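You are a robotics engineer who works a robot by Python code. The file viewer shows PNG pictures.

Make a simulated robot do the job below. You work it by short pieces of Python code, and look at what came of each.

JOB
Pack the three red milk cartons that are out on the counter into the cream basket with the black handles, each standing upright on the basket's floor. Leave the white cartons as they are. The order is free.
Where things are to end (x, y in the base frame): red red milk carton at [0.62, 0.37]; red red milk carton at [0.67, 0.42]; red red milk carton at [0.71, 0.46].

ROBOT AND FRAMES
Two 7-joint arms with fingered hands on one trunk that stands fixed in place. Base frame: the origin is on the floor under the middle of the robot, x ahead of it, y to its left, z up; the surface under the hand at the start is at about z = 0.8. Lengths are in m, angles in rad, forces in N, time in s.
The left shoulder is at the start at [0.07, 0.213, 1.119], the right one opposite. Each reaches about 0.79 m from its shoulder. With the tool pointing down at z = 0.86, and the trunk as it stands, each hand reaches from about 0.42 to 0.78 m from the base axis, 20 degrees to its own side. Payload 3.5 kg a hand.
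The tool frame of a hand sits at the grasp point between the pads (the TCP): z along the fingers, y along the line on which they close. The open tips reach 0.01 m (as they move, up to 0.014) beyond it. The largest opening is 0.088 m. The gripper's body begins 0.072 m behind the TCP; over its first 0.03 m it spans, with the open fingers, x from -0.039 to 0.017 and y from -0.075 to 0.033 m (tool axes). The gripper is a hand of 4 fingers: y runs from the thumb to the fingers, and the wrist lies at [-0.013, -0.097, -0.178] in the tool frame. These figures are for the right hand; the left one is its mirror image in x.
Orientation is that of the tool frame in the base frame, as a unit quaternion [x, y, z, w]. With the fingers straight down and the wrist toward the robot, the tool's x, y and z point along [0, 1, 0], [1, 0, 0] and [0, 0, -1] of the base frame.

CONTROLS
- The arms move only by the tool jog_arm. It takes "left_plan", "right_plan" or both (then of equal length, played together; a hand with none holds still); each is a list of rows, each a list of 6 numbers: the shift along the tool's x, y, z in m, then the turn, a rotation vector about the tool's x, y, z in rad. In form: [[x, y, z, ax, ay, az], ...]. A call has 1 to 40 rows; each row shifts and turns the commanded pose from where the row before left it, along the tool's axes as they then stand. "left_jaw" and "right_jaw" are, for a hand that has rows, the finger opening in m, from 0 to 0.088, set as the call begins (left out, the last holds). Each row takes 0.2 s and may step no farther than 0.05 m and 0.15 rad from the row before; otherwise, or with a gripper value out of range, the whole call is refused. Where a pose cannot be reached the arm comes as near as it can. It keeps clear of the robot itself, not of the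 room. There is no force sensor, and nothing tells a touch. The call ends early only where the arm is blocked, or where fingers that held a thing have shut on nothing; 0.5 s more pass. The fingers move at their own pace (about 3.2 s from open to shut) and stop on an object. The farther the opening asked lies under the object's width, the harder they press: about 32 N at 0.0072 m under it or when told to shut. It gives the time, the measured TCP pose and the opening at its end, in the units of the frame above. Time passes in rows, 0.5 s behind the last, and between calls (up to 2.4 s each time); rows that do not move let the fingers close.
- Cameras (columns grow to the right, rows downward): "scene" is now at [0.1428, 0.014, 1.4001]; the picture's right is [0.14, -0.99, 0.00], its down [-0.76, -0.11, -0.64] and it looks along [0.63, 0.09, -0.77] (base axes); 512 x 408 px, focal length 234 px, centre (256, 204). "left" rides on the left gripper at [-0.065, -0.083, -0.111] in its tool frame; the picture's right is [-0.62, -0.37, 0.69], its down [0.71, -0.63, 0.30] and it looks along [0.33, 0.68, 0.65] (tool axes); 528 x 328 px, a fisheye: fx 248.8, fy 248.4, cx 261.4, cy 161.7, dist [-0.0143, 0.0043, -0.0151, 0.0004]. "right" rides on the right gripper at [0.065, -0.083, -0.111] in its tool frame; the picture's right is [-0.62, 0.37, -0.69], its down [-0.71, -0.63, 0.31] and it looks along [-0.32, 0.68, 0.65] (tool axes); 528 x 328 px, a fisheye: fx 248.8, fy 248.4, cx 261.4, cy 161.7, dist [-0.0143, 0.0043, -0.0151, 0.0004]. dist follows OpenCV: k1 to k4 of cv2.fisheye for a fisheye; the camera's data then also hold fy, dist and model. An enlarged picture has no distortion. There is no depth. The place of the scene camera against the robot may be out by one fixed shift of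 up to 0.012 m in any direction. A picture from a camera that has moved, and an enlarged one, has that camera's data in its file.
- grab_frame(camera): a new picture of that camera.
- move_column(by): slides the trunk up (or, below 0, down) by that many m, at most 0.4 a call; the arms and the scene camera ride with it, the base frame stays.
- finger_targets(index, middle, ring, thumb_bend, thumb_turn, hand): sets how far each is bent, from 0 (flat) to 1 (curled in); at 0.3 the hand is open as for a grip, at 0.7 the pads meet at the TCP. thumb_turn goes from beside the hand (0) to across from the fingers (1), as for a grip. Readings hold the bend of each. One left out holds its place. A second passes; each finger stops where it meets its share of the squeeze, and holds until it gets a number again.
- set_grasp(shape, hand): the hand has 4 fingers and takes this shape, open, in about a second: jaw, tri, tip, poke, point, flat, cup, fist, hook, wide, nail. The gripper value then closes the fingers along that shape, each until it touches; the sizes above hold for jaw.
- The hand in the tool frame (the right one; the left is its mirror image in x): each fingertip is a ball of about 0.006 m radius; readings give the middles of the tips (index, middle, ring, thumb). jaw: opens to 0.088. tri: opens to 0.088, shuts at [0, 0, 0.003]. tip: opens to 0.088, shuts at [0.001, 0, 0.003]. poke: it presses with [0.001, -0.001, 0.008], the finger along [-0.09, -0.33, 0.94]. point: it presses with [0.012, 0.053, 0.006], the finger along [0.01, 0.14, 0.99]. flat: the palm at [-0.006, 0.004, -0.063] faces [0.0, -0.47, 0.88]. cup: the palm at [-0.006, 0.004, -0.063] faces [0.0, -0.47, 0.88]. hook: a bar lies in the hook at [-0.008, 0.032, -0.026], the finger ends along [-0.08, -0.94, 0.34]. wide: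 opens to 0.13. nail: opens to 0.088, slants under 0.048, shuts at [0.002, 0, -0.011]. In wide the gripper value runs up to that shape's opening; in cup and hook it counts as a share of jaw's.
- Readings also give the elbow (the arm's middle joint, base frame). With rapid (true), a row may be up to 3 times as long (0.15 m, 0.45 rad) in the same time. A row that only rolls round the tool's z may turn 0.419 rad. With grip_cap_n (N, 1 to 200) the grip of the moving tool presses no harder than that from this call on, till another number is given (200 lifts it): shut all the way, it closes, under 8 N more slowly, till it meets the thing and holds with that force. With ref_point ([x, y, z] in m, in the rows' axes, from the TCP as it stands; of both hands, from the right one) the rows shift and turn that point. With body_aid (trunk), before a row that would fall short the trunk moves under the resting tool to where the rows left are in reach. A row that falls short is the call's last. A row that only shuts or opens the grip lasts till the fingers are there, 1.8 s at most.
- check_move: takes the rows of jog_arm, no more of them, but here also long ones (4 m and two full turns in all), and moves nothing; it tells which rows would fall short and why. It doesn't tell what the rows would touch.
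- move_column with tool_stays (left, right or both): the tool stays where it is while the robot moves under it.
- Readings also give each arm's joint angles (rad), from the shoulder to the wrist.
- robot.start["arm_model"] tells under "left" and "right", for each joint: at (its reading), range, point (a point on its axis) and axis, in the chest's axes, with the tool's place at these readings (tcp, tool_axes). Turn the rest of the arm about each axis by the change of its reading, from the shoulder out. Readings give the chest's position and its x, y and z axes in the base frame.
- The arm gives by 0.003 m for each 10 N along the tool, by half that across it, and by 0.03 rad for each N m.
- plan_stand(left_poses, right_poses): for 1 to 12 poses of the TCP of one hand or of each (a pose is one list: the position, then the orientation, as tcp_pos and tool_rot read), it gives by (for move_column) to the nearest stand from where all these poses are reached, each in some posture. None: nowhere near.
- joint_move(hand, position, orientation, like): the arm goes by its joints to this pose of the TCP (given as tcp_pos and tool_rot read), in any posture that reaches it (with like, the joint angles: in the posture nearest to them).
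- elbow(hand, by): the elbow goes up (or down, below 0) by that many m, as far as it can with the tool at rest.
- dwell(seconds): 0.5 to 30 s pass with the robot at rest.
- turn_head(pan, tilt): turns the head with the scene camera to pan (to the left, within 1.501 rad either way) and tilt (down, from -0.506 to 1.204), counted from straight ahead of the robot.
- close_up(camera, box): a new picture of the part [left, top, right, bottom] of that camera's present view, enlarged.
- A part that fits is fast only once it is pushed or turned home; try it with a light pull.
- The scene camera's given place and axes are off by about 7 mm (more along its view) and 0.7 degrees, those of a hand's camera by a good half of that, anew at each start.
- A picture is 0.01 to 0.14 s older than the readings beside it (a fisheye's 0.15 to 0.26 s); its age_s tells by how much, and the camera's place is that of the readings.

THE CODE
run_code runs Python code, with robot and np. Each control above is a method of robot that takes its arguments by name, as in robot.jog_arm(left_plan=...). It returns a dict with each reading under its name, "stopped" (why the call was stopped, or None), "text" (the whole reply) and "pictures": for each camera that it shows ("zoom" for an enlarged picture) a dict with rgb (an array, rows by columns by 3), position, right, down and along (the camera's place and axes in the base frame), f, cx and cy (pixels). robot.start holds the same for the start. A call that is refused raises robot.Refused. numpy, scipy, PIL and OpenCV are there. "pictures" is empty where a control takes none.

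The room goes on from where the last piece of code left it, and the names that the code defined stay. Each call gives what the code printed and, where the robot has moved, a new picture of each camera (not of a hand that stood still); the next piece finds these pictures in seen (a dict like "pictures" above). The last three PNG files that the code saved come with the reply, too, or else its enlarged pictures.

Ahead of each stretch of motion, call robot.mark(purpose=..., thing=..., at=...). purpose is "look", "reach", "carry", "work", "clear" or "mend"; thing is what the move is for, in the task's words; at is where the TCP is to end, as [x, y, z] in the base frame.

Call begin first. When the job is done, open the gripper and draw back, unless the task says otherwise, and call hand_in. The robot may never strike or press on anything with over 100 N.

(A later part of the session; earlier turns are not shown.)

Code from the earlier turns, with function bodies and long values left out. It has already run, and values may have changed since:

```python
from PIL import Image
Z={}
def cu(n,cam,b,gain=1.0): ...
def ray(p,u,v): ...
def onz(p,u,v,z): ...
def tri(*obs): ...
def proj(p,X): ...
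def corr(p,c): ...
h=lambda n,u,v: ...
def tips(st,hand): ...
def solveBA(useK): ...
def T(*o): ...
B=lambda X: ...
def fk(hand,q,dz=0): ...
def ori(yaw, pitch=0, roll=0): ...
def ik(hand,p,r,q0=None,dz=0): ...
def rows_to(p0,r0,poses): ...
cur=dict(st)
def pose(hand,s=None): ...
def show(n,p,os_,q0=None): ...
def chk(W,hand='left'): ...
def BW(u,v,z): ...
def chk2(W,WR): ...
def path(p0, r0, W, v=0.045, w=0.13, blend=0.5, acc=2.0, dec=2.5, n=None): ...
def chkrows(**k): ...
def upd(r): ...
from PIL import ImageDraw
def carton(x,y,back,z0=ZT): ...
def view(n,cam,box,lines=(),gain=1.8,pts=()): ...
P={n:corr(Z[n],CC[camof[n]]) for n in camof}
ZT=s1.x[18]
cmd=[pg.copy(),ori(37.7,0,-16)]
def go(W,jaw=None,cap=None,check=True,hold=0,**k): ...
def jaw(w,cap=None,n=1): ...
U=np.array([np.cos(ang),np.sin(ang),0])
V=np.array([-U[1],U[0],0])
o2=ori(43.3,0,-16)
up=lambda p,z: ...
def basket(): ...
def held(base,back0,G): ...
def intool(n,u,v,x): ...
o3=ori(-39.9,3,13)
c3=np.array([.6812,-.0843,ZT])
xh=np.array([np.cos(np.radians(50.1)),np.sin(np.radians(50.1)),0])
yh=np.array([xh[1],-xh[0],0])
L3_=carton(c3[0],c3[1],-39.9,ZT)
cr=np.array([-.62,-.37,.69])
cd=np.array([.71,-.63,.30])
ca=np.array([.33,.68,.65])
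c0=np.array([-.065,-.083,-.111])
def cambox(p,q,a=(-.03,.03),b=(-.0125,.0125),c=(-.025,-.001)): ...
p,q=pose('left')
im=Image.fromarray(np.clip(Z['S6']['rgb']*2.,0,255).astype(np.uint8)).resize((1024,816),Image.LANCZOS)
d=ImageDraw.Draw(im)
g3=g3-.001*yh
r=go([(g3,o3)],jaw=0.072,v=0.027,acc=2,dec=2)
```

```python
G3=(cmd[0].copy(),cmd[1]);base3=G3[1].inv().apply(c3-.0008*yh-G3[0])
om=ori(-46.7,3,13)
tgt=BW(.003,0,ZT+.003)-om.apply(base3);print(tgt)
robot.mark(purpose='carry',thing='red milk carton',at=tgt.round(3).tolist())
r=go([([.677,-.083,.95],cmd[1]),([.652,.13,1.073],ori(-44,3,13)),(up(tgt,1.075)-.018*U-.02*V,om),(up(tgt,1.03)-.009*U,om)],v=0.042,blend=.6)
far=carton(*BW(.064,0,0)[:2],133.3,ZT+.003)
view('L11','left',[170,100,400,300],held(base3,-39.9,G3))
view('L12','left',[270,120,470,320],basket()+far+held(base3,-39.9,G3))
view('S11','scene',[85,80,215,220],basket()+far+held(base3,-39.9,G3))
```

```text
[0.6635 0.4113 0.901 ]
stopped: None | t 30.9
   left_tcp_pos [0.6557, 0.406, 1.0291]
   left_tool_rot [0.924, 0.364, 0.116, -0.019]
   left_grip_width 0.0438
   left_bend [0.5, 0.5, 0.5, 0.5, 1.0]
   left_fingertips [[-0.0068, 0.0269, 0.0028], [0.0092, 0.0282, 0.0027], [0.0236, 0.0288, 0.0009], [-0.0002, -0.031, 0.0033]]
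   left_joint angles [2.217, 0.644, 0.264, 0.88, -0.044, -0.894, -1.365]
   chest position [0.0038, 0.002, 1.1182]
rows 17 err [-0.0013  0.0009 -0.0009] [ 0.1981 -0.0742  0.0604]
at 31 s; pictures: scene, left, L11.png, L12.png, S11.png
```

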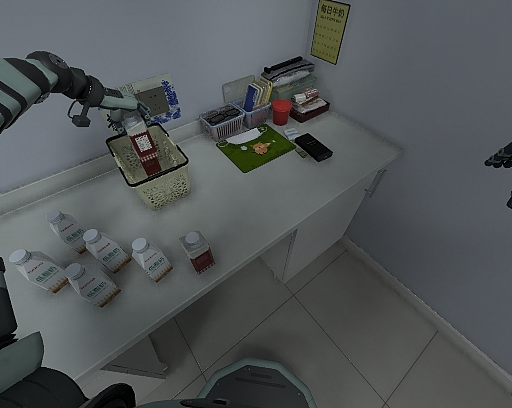

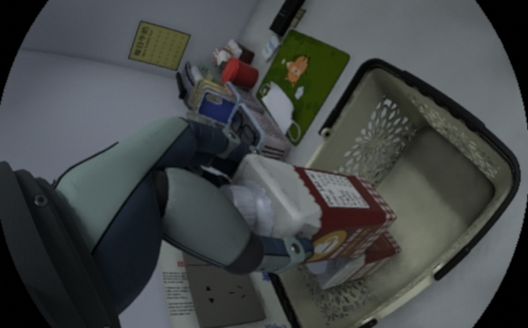

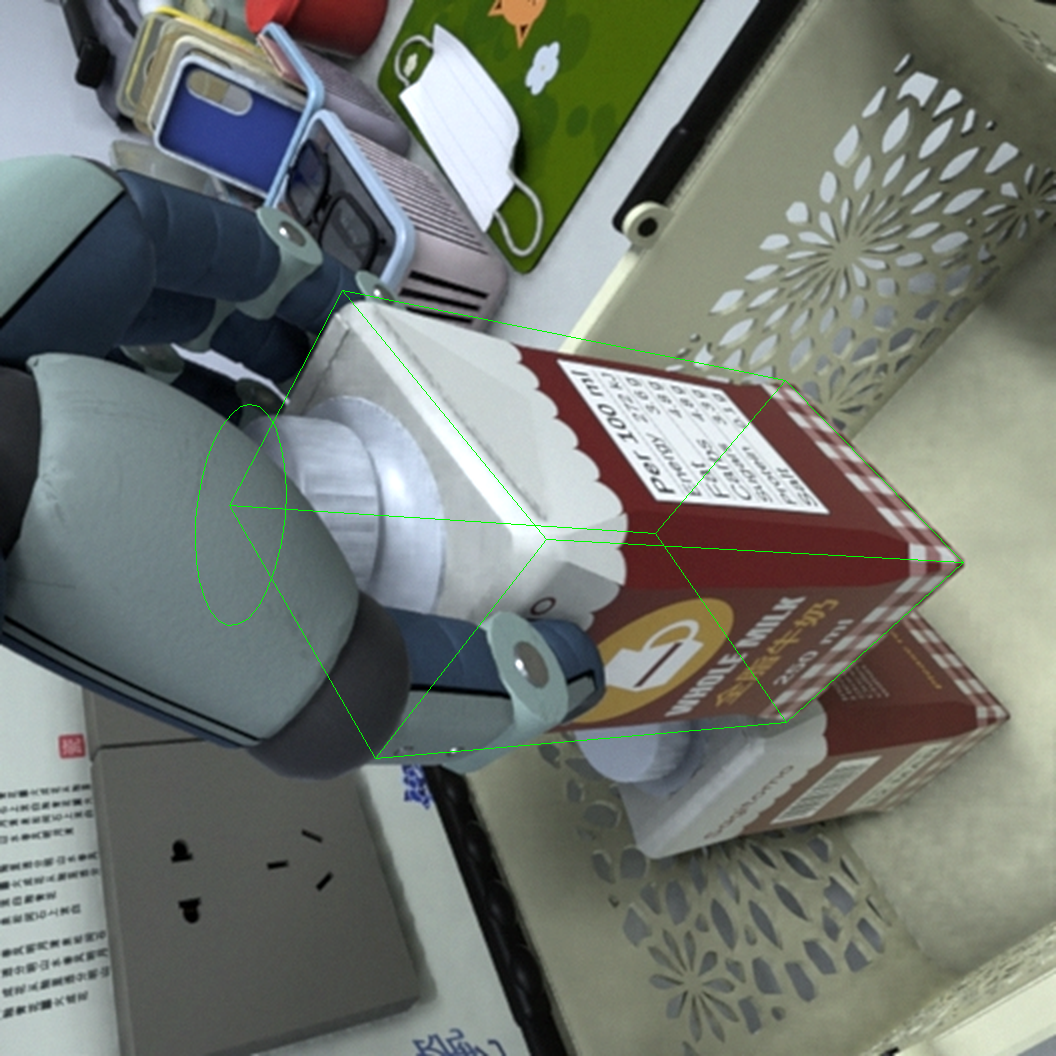

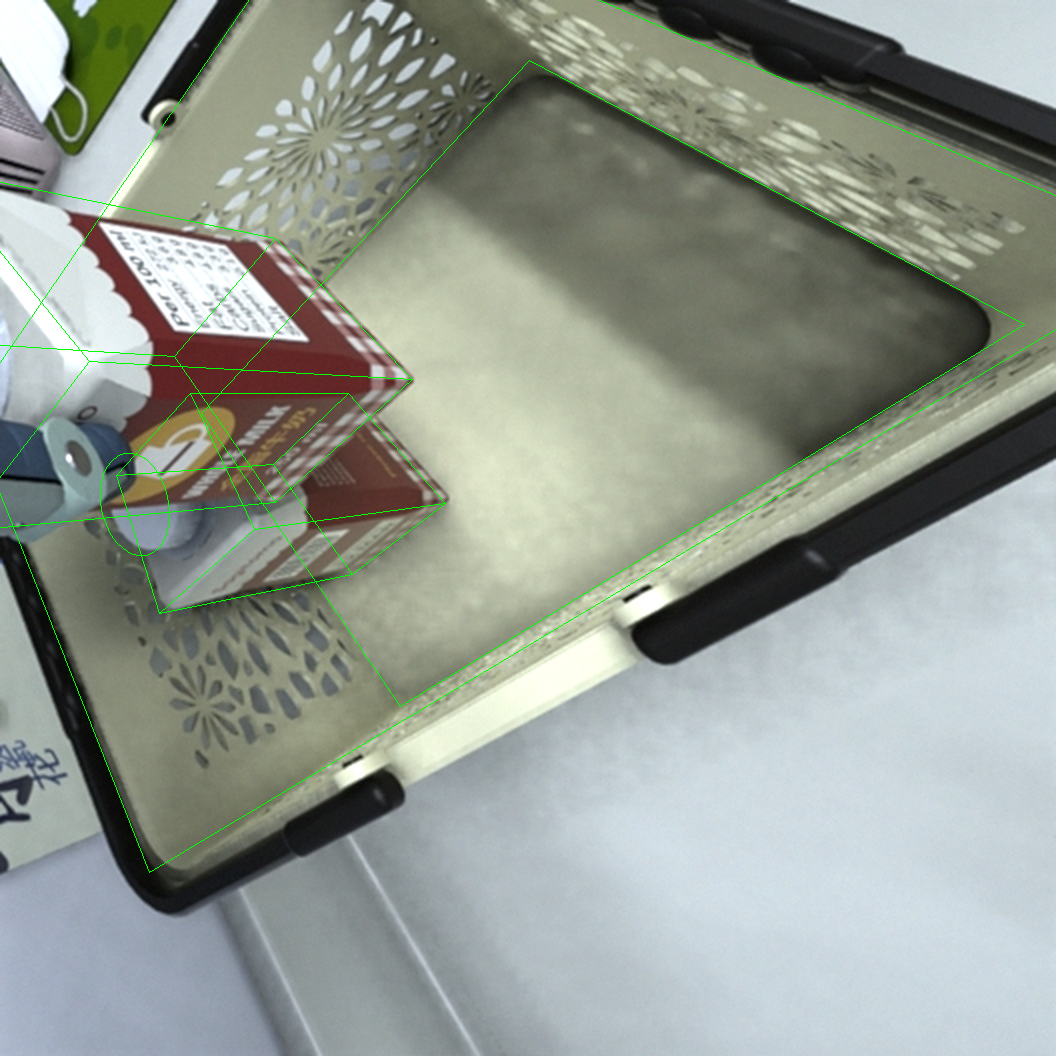

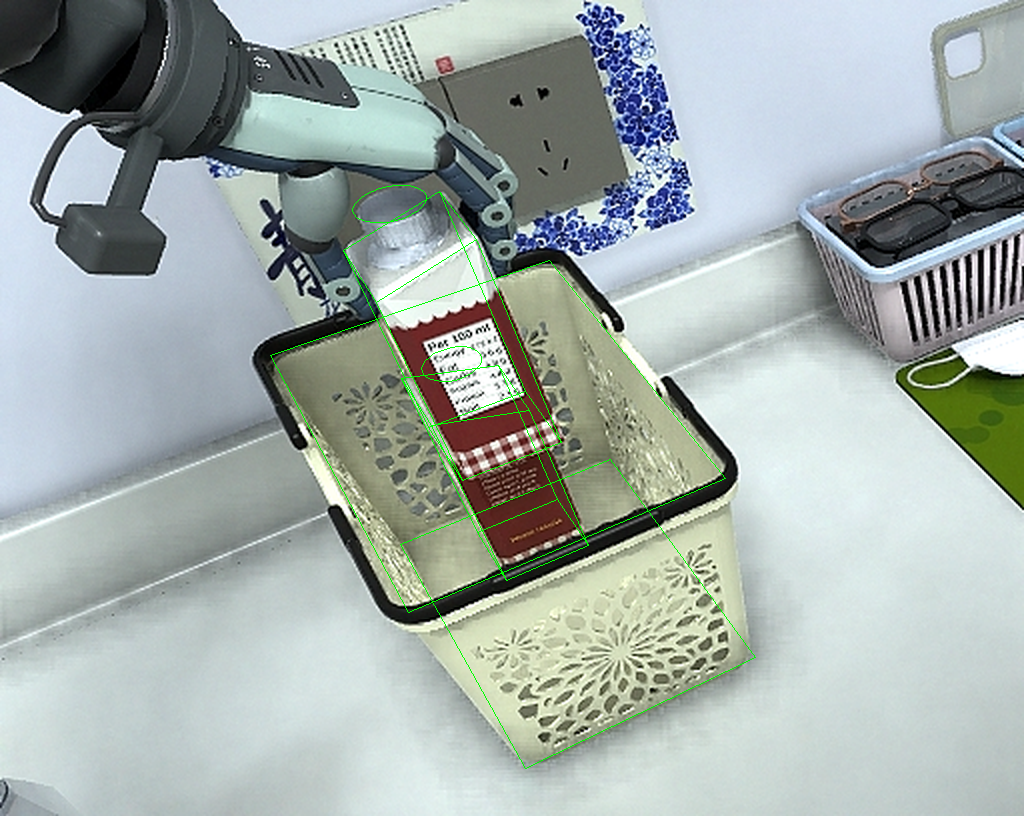

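```python
r=go([(up(tgt,.9012),om)],v=0.032,acc=1.5,dec=4)
view('L13','left',[170,100,400,300],held(base3,-39.9,G3))
view('S13','scene',[60,90,215,220],basket()+far+held(base3,-39.9,G3))
c1=np.array([.3957,.1882,ZT]);o1=ori(-44.5,0,0);on=ori(-46.7,0,0)
xh=np.array([np.cos(np.radians(45.5)),np.sin(np.radians(45.5)),0]);yh=np.array([xh[1],-xh[0],0])
g1=up(c1-.004*xh+.001*yh,.897)
W1=[(up(cmd[0],.985),cmd[1]),(BW(-.12,0,1.005),ori(-46,2,8)),(up(g1,.965),o1)]
L=path(cmd[0],cmd[1],W1,acc=3)
chkrows(left_plan=rows_to(cmd[0],cmd[1],L+[(g1,o1),(up(g1,.95)+.004*U,o1),(BW(-.22,.005,1.075),o1),(BW(-.08,0,1.075),on),(BW(-.066,0,1.03),on),(BW(-.063,0,.9),on)]))
```

```text
stopped: None | t 32.6
   left_tcp_pos [0.6627, 0.411, 0.9023]
   left_tool_rot [0.924, 0.365, 0.116, -0.018]
   left_grip_width 0.0438
   left_bend [0.5, 0.5, 0.5, 0.5, 1.0]
   left_fingertips [[-0.0052, 0.0271, 0.003], [0.0092, 0.0282, 0.0027], [0.0228, 0.0292, 0.0], [-0.0002, -0.031, 0.0033]]
   left_joint angles [1.915, 0.681, 0.333, 0.829, -0.176, -0.73, -1.395]
   chest position [0.0038, 0.0021, 1.1183]
rows 7 err [-0.0008 -0.0003  0.0011] [ 0.079  -0.1179  0.1531]
['every row is in reach']
at 33 s; pictures: scene, left, L13.png, S13.png
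```

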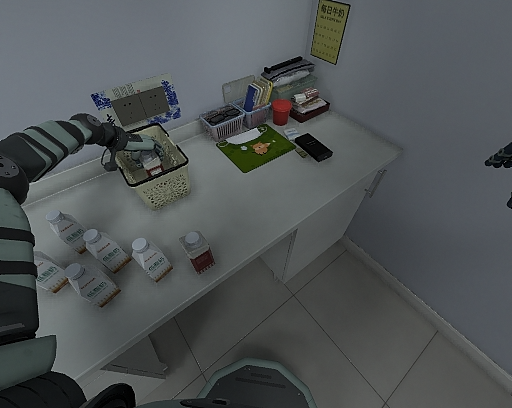

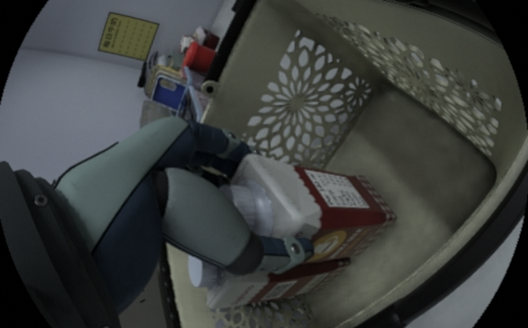

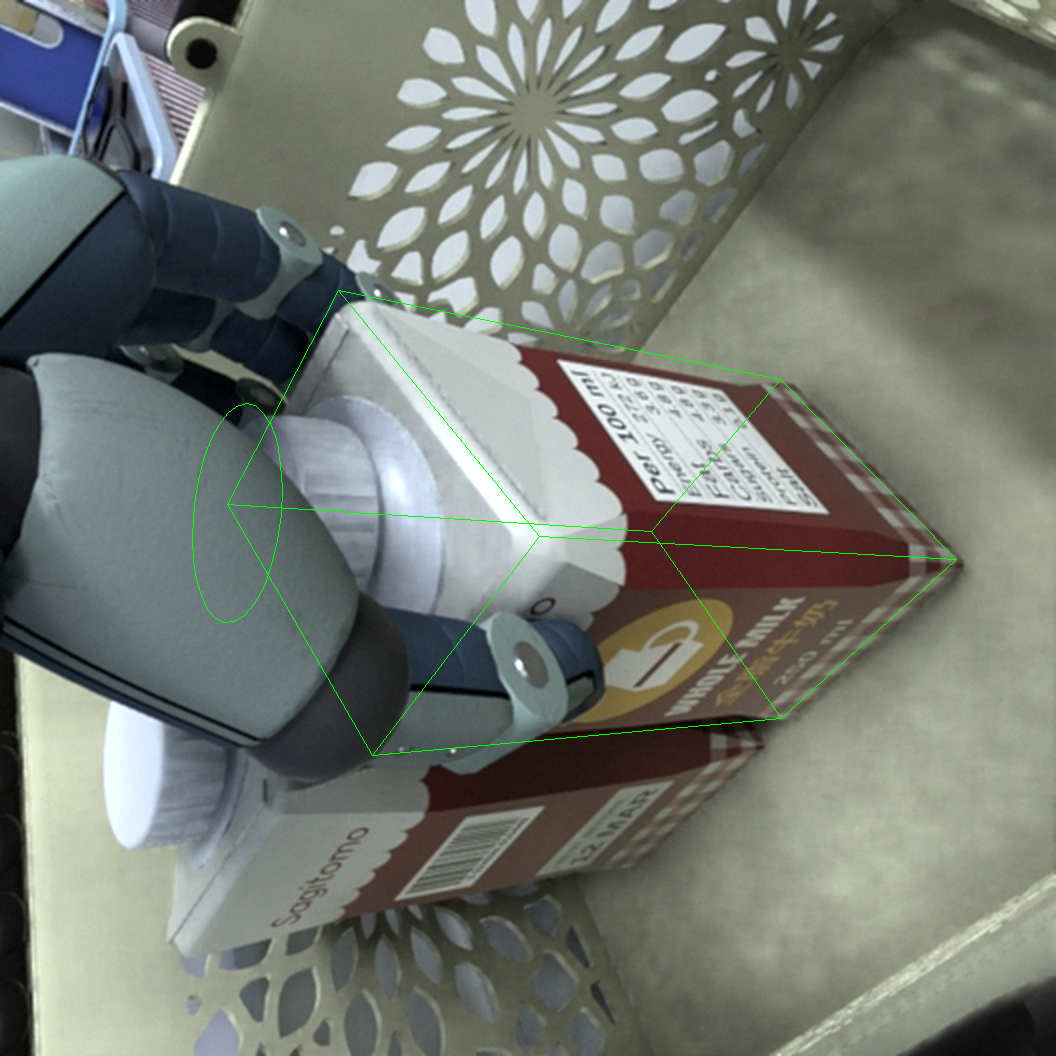

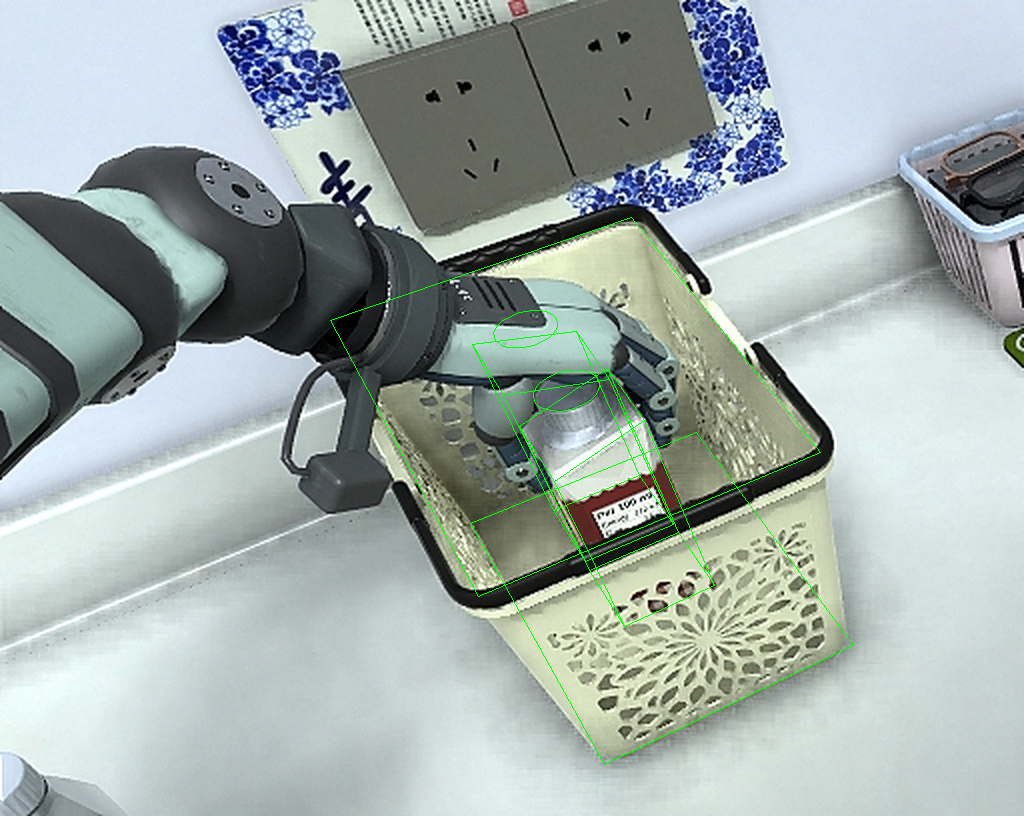

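```python
robot.mark(purpose='clear',thing='red milk carton',at=up(cmd[0],.985).round(3).tolist())
jaw(0.070)
robot.mark(purpose='reach',thing='red milk carton',at=g1.round(3).tolist())
r=go(W1,acc=3)
L1_=carton(c1[0],c1[1],135.5,ZT);mid=carton(*BW(.003,0,0)[:2],-46.7,ZT+.003)
view('L14','left',[210,100,420,328],L1_,pts=tips(cur,'left'))
view('S14','scene',[85,100,215,220],basket()+far+mid)
view('S15','scene',[110,180,250,300],L1_,pts=tips(cur,'left'))
```

```text
stopped: None | t 34.0
   left_tcp_pos [0.6626, 0.4106, 0.9019]
   left_tool_rot [0.924, 0.365, 0.116, -0.018]
   left_grip_width 0.0708
   left_bend [0.38, 0.38, 0.38, 0.38, 0.98]
   left_fingertips [[-0.0047, 0.0417, 0.0033], [0.0091, 0.0409, 0.0032], [0.0228, 0.0415, -0.0002], [0.0002, -0.0422, 0.0025]]
   left_joint angles [1.916, 0.679, 0.333, 0.833, -0.176, -0.726, -1.395]
   chest position [0.0035, 0.0018, 1.1183]
stopped: None | t 37.7
   left_tcp_pos [0.3941, 0.1852, 0.9654]
   left_tool_rot [0.923, 0.386, 0.001, -0.001]
   left_grip_width 0.0708
   left_bend [0.38, 0.38, 0.38, 0.38, 0.98]
   left_fingertips [[-0.0047, 0.0417, 0.0033], [0.0091, 0.0409, 0.0032], [0.0228, 0.0415, -0.0002], [0.0002, -0.0422, 0.0025]]
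   left_joint angles [2.878, 0.771, 0.201, 2.4, 0.284, -0.091, -1.042]
   chest position [0.0022, -0.0007, 1.1186]
rows 13 err [0.0005 0.0006 0.0004] [ 0.1499 -0.0613 -0.1105]
at 38 s; pictures: scene, left, L14.png, S14.png, S15.png
```

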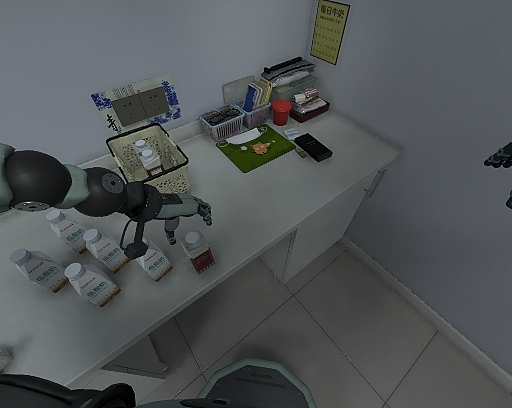

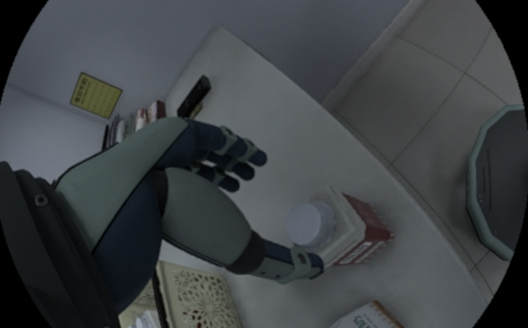

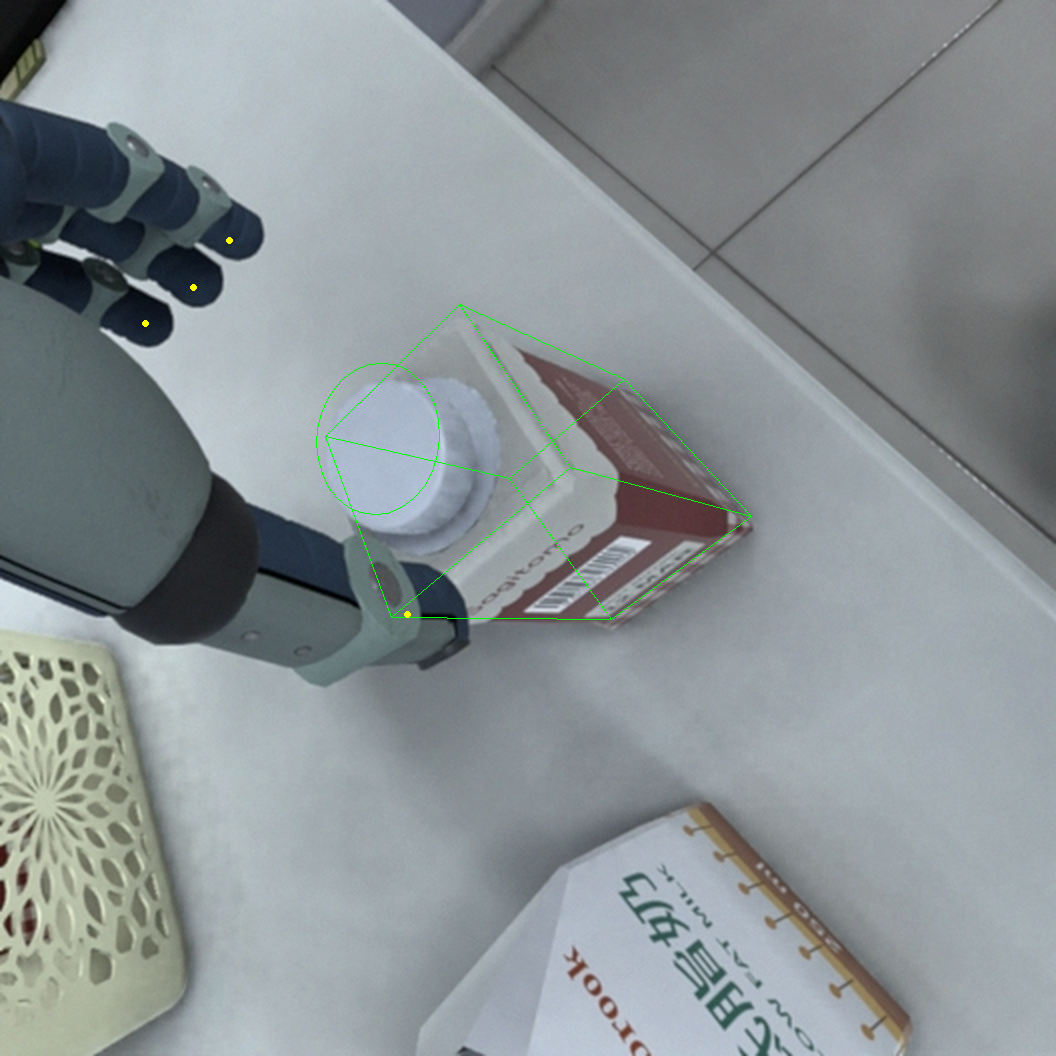

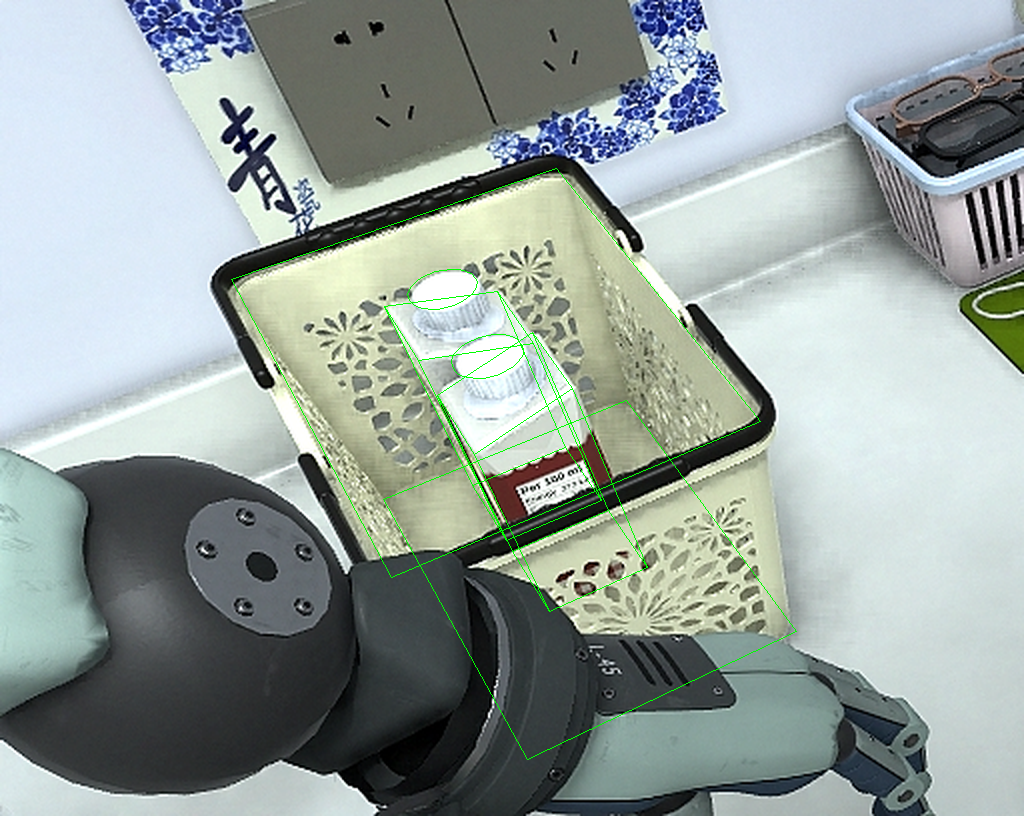

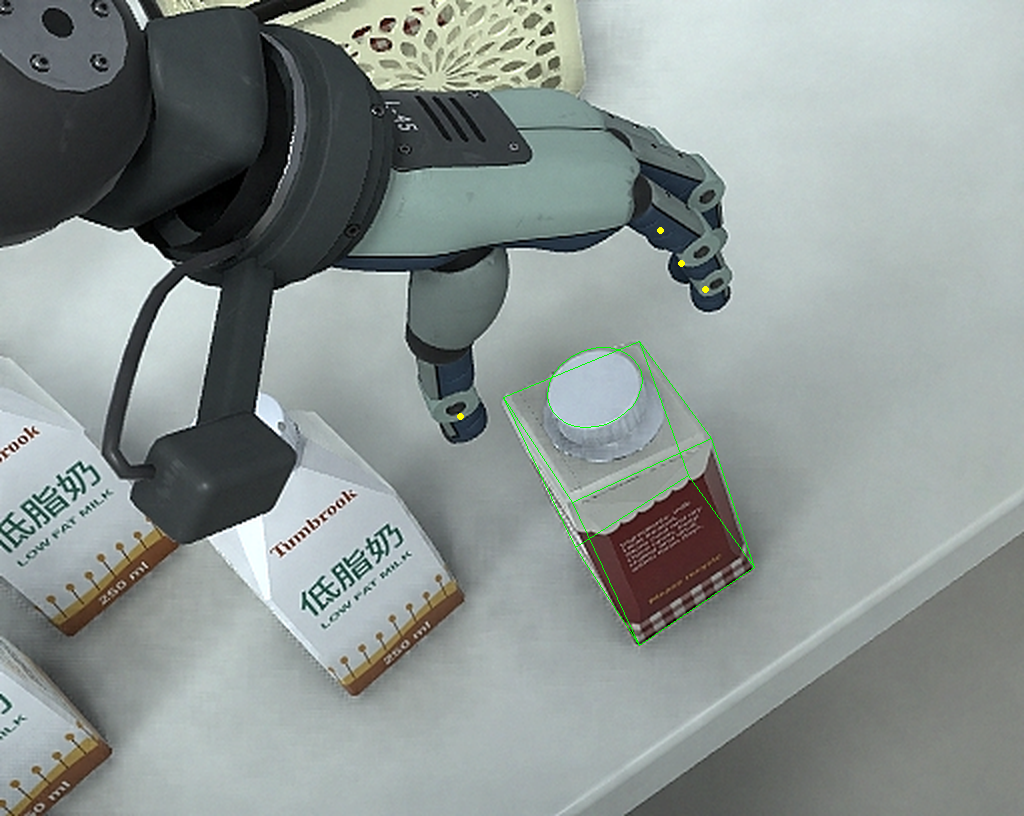

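```python
c1=c1-.002*yh;g1=g1-.002*yh
r=go([(g1,o1)],v=0.027,acc=2,dec=2)
if r and r['stopped'] is None: jaw(0.0,cap=15)
L1_=carton(c1[0],c1[1],135.5,ZT)
view('L16','left',[170,100,400,300],L1_,pts=tips(cur,'left'))
view('S16','scene',[110,180,250,300],L1_)
```

```text
stopped: None | t 39.0
   left_tcp_pos [0.3915, 0.1861, 0.896]
   left_tool_rot [0.923, 0.386, 0.0, -0.001]
   left_grip_width 0.0708
   left_bend [0.38, 0.38, 0.38, 0.38, 0.98]
   left_fingertips [[-0.0047, 0.0417, 0.0033], [0.0091, 0.0409, 0.0032], [0.0228, 0.0415, -0.0002], [0.0002, -0.0422, 0.0025]]
   left_joint angles [2.621, 0.796, 0.182, 2.396, 0.19, 0.119, -1.182]
   chest position [0.0023, -0.0006, 1.1186]
rows 5 err [-0.0007  0.0001 -0.001 ] [ 0.1056  0.0443 -0.1105]
stopped: None | t 40.7
   left_tcp_pos [0.3915, 0.1862, 0.8962]
   left_tool_rot [0.923, 0.386, 0.0, -0.001]
   left_grip_width 0.0456
   left_bend [0.5, 0.5, 0.5, 0.49, 0.99]
   left_fingertips [[-0.0056, 0.0278, 0.0022], [0.0088, 0.0277, 0.0034], [0.0232, 0.0282, -0.0003], [-0.0002, -0.0303, 0.0024]]
   left_joint angles [2.623, 0.796, 0.182, 2.396, 0.192, 0.117, -1.182]
   chest position [0.0024, -0.0006, 1.1186]
at 41 s; pictures: scene, left, L16.png, S16.png
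```

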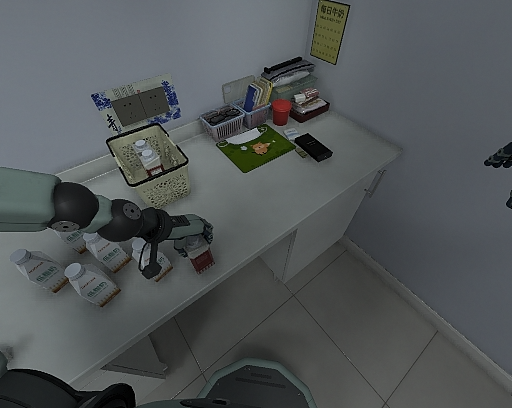

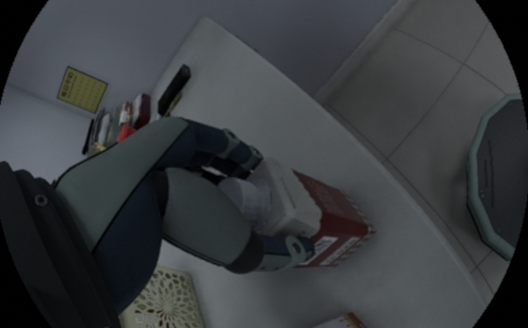

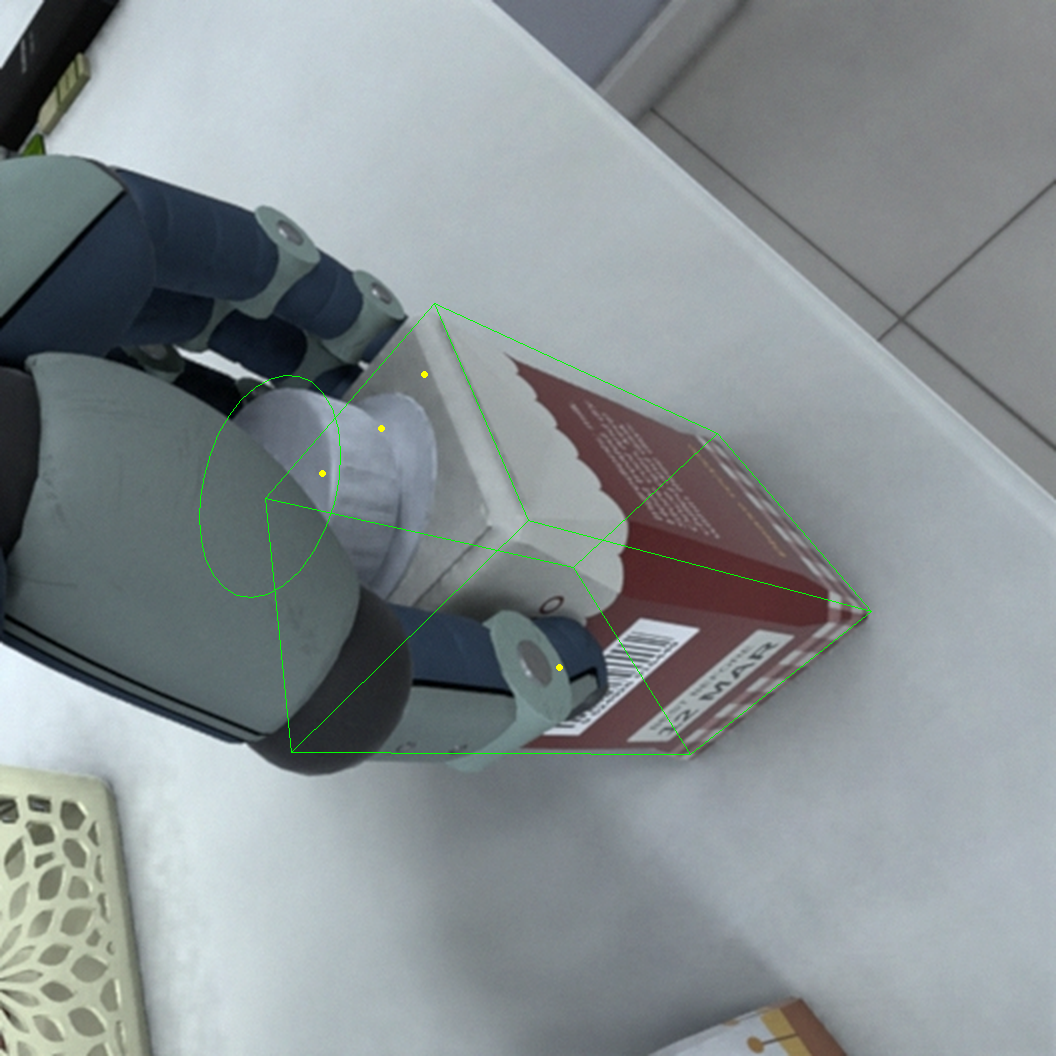

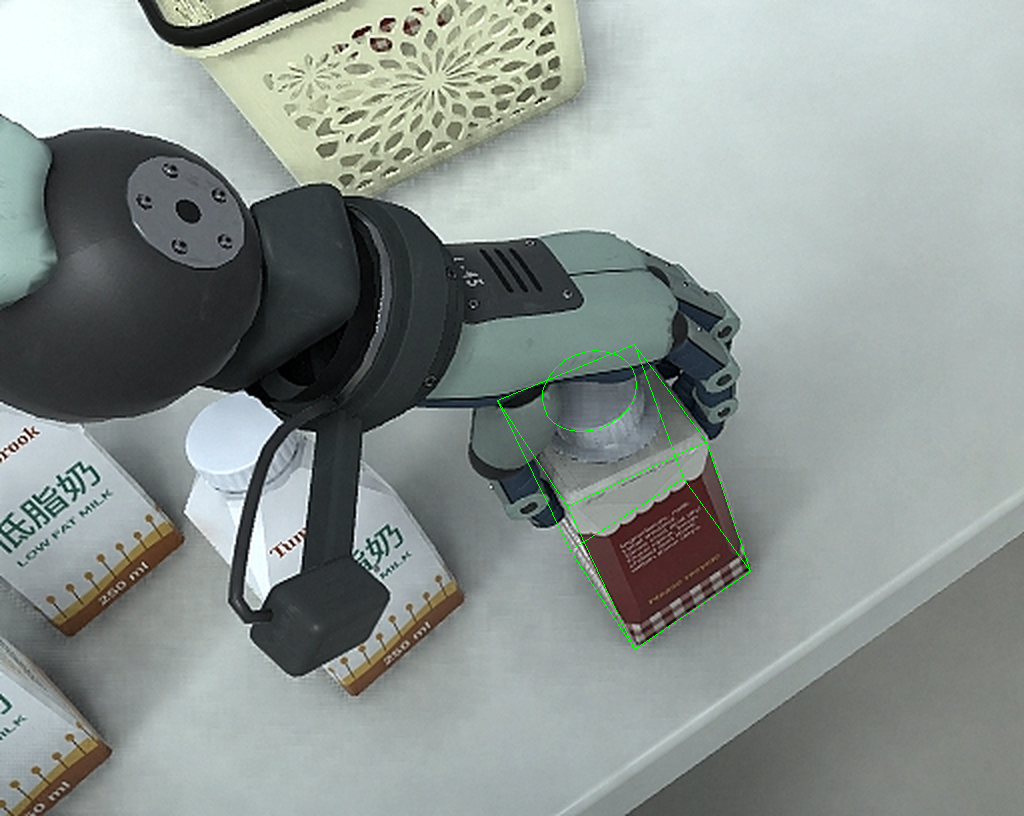

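```python
G1=(cmd[0].copy(),cmd[1]);base1=G1[1].inv().apply(c1-G1[0])
tgt=BW(-.060,0,ZT+.003)-on.apply(base1);print(tgt)
W=[(up(g1,.95)+.004*U,o1),(BW(-.22,.005,1.078),o1),(up(tgt,1.082)-.008*U,on),(up(tgt,1.03)-.005*U,on)]
for p_,r_ in path(cmd[0],cmd[1],W,v=0.04,blend=.5):print(B(p_+r_.apply(base1)).round(3))
robot.mark(purpose='carry',thing='red milk carton',at=tgt.round(3).tolist())
r=go(W,v=0.04,blend=.5)
view('L17','left',[170,100,400,300],held(base1,135.5,G1))
view('L18','left',[250,130,450,328],basket()+far+mid+held(base1,135.5,G1))
view('S17','scene',[85,80,215,220],basket()+held(base1,135.5,G1))
```

```text
[0.6171 0.3687 0.9   ]
[-0.348  0.021  0.813]
[-0.345  0.021  0.84 ]
[-0.329  0.02   0.872]
[-0.304  0.017  0.898]
[-0.278  0.013  0.924]
[-0.251  0.01   0.95 ]
[-0.224  0.007  0.974]
[-0.192  0.005  0.985]
[-0.155  0.004  0.987]
[-0.118  0.002  0.988]
[-0.084  0.001  0.986]
[-0.068  0.     0.965]
[-0.066  0.     0.945]
[-0.065  0.     0.937]
stopped: None | t 44.8
   left_tcp_pos [0.6128, 0.3645, 1.0304]
   left_tool_rot [0.93, 0.367, -0.002, 0.0]
   left_grip_width 0.0442
   left_bend [0.5, 0.5, 0.5, 0.51, 1.0]
   left_fingertips [[-0.0051, 0.0275, 0.0031], [0.0088, 0.0277, 0.0034], [0.0232, 0.0282, -0.0003], [0.0003, -0.0308, 0.0021]]
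   left_joint angles [2.3, 0.646, 0.288, 1.018, 0.075, -1.014, -1.279]
   chest position [0.003, -0.0005, 1.1191]
rows 14 err [-0.0007 -0.0008  0.0004] [-0.0846  0.2131 -0.2293]
at 45 s; pictures: scene, left, L17.png, L18.png, S17.png
```

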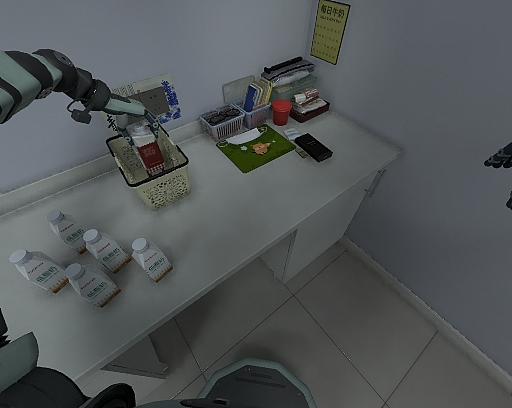

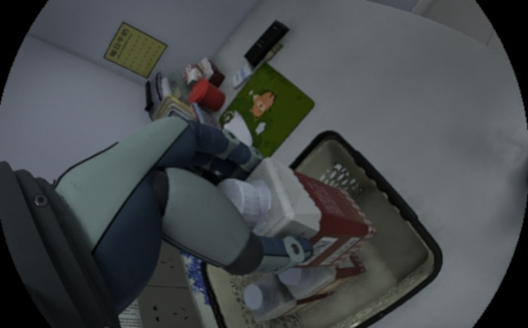

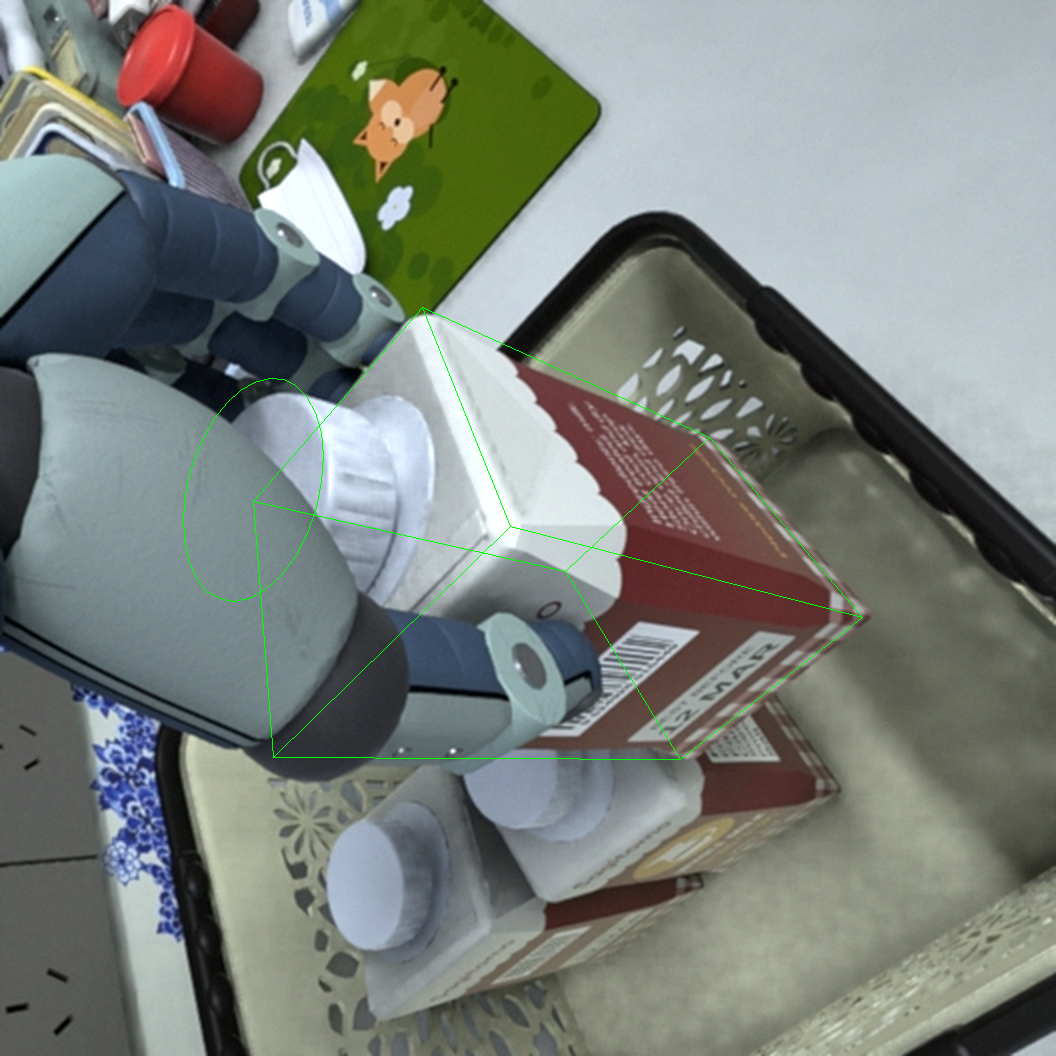

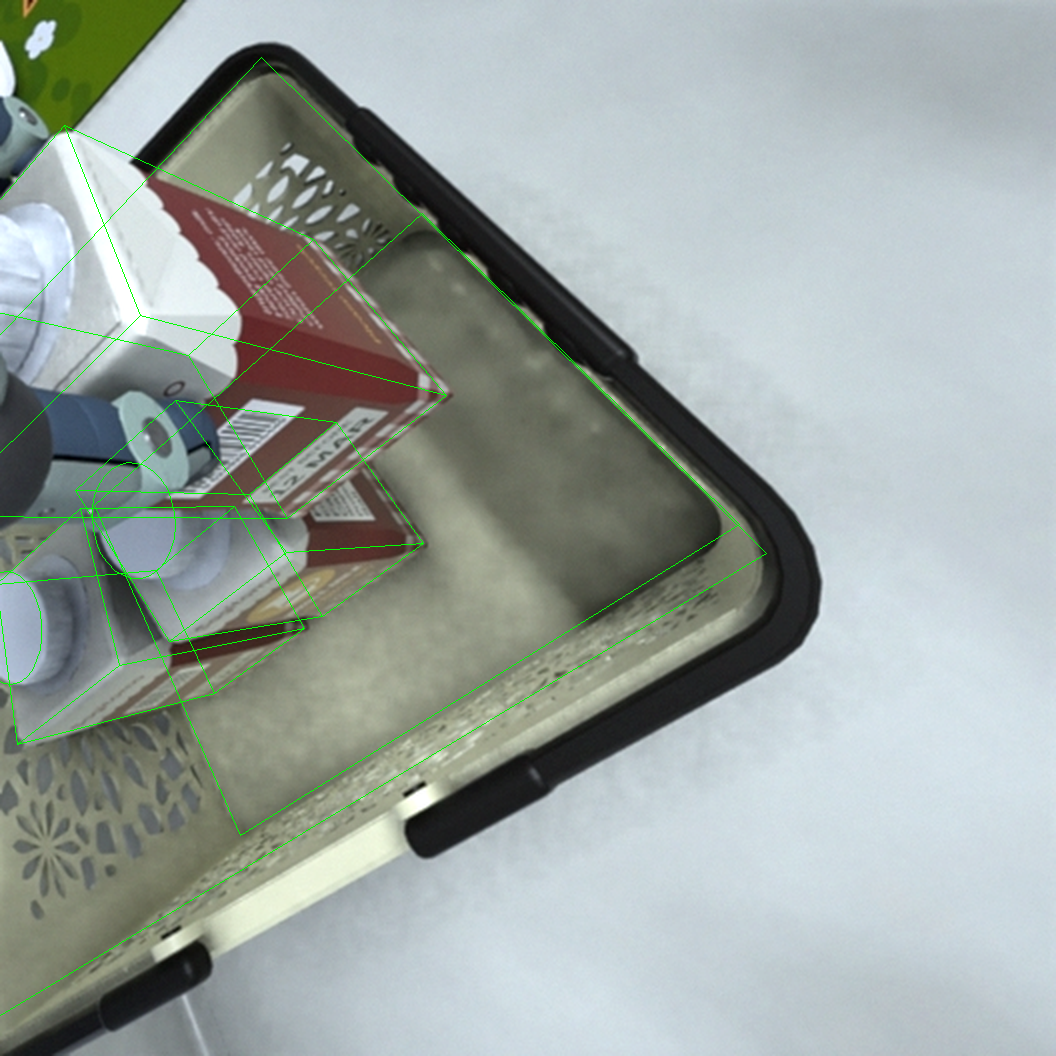

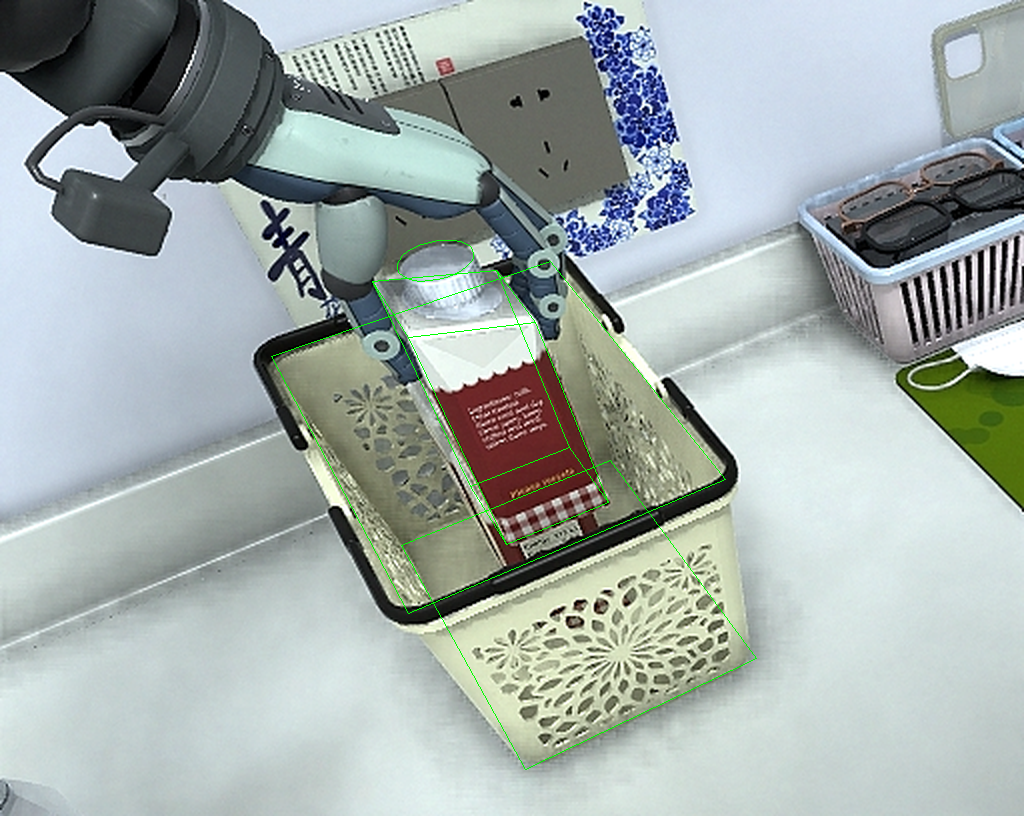

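```python
r=go([(up(tgt,.9002),on)],v=0.032,acc=1.5,dec=4)
view('L19','left',[170,100,400,300],held(base1,135.5,G1))
view('S19','scene',[60,90,215,220],basket())
```

```text
stopped: None | t 46.6
   left_tcp_pos [0.6167, 0.3687, 0.9016]
   left_tool_rot [0.93, 0.367, -0.002, 0.0]
   left_grip_width 0.044
   left_bend [0.5, 0.5, 0.5, 0.5, 1.0]
   left_fingertips [[-0.0051, 0.0275, 0.0031], [0.0088, 0.0277, 0.0034], [0.0232, 0.0282, -0.0003], [-0.0004, -0.0309, 0.0034]]
   left_joint angles [2.028, 0.696, 0.328, 1.025, -0.059, -0.819, -1.325]
   chest position [0.0029, -0.0006, 1.1192]
rows 7 err [-0.0004  0.      0.0014] [-0.0846  0.2131 -0.2293]
at 47 s; pictures: scene, left, L19.png, S19.png
```

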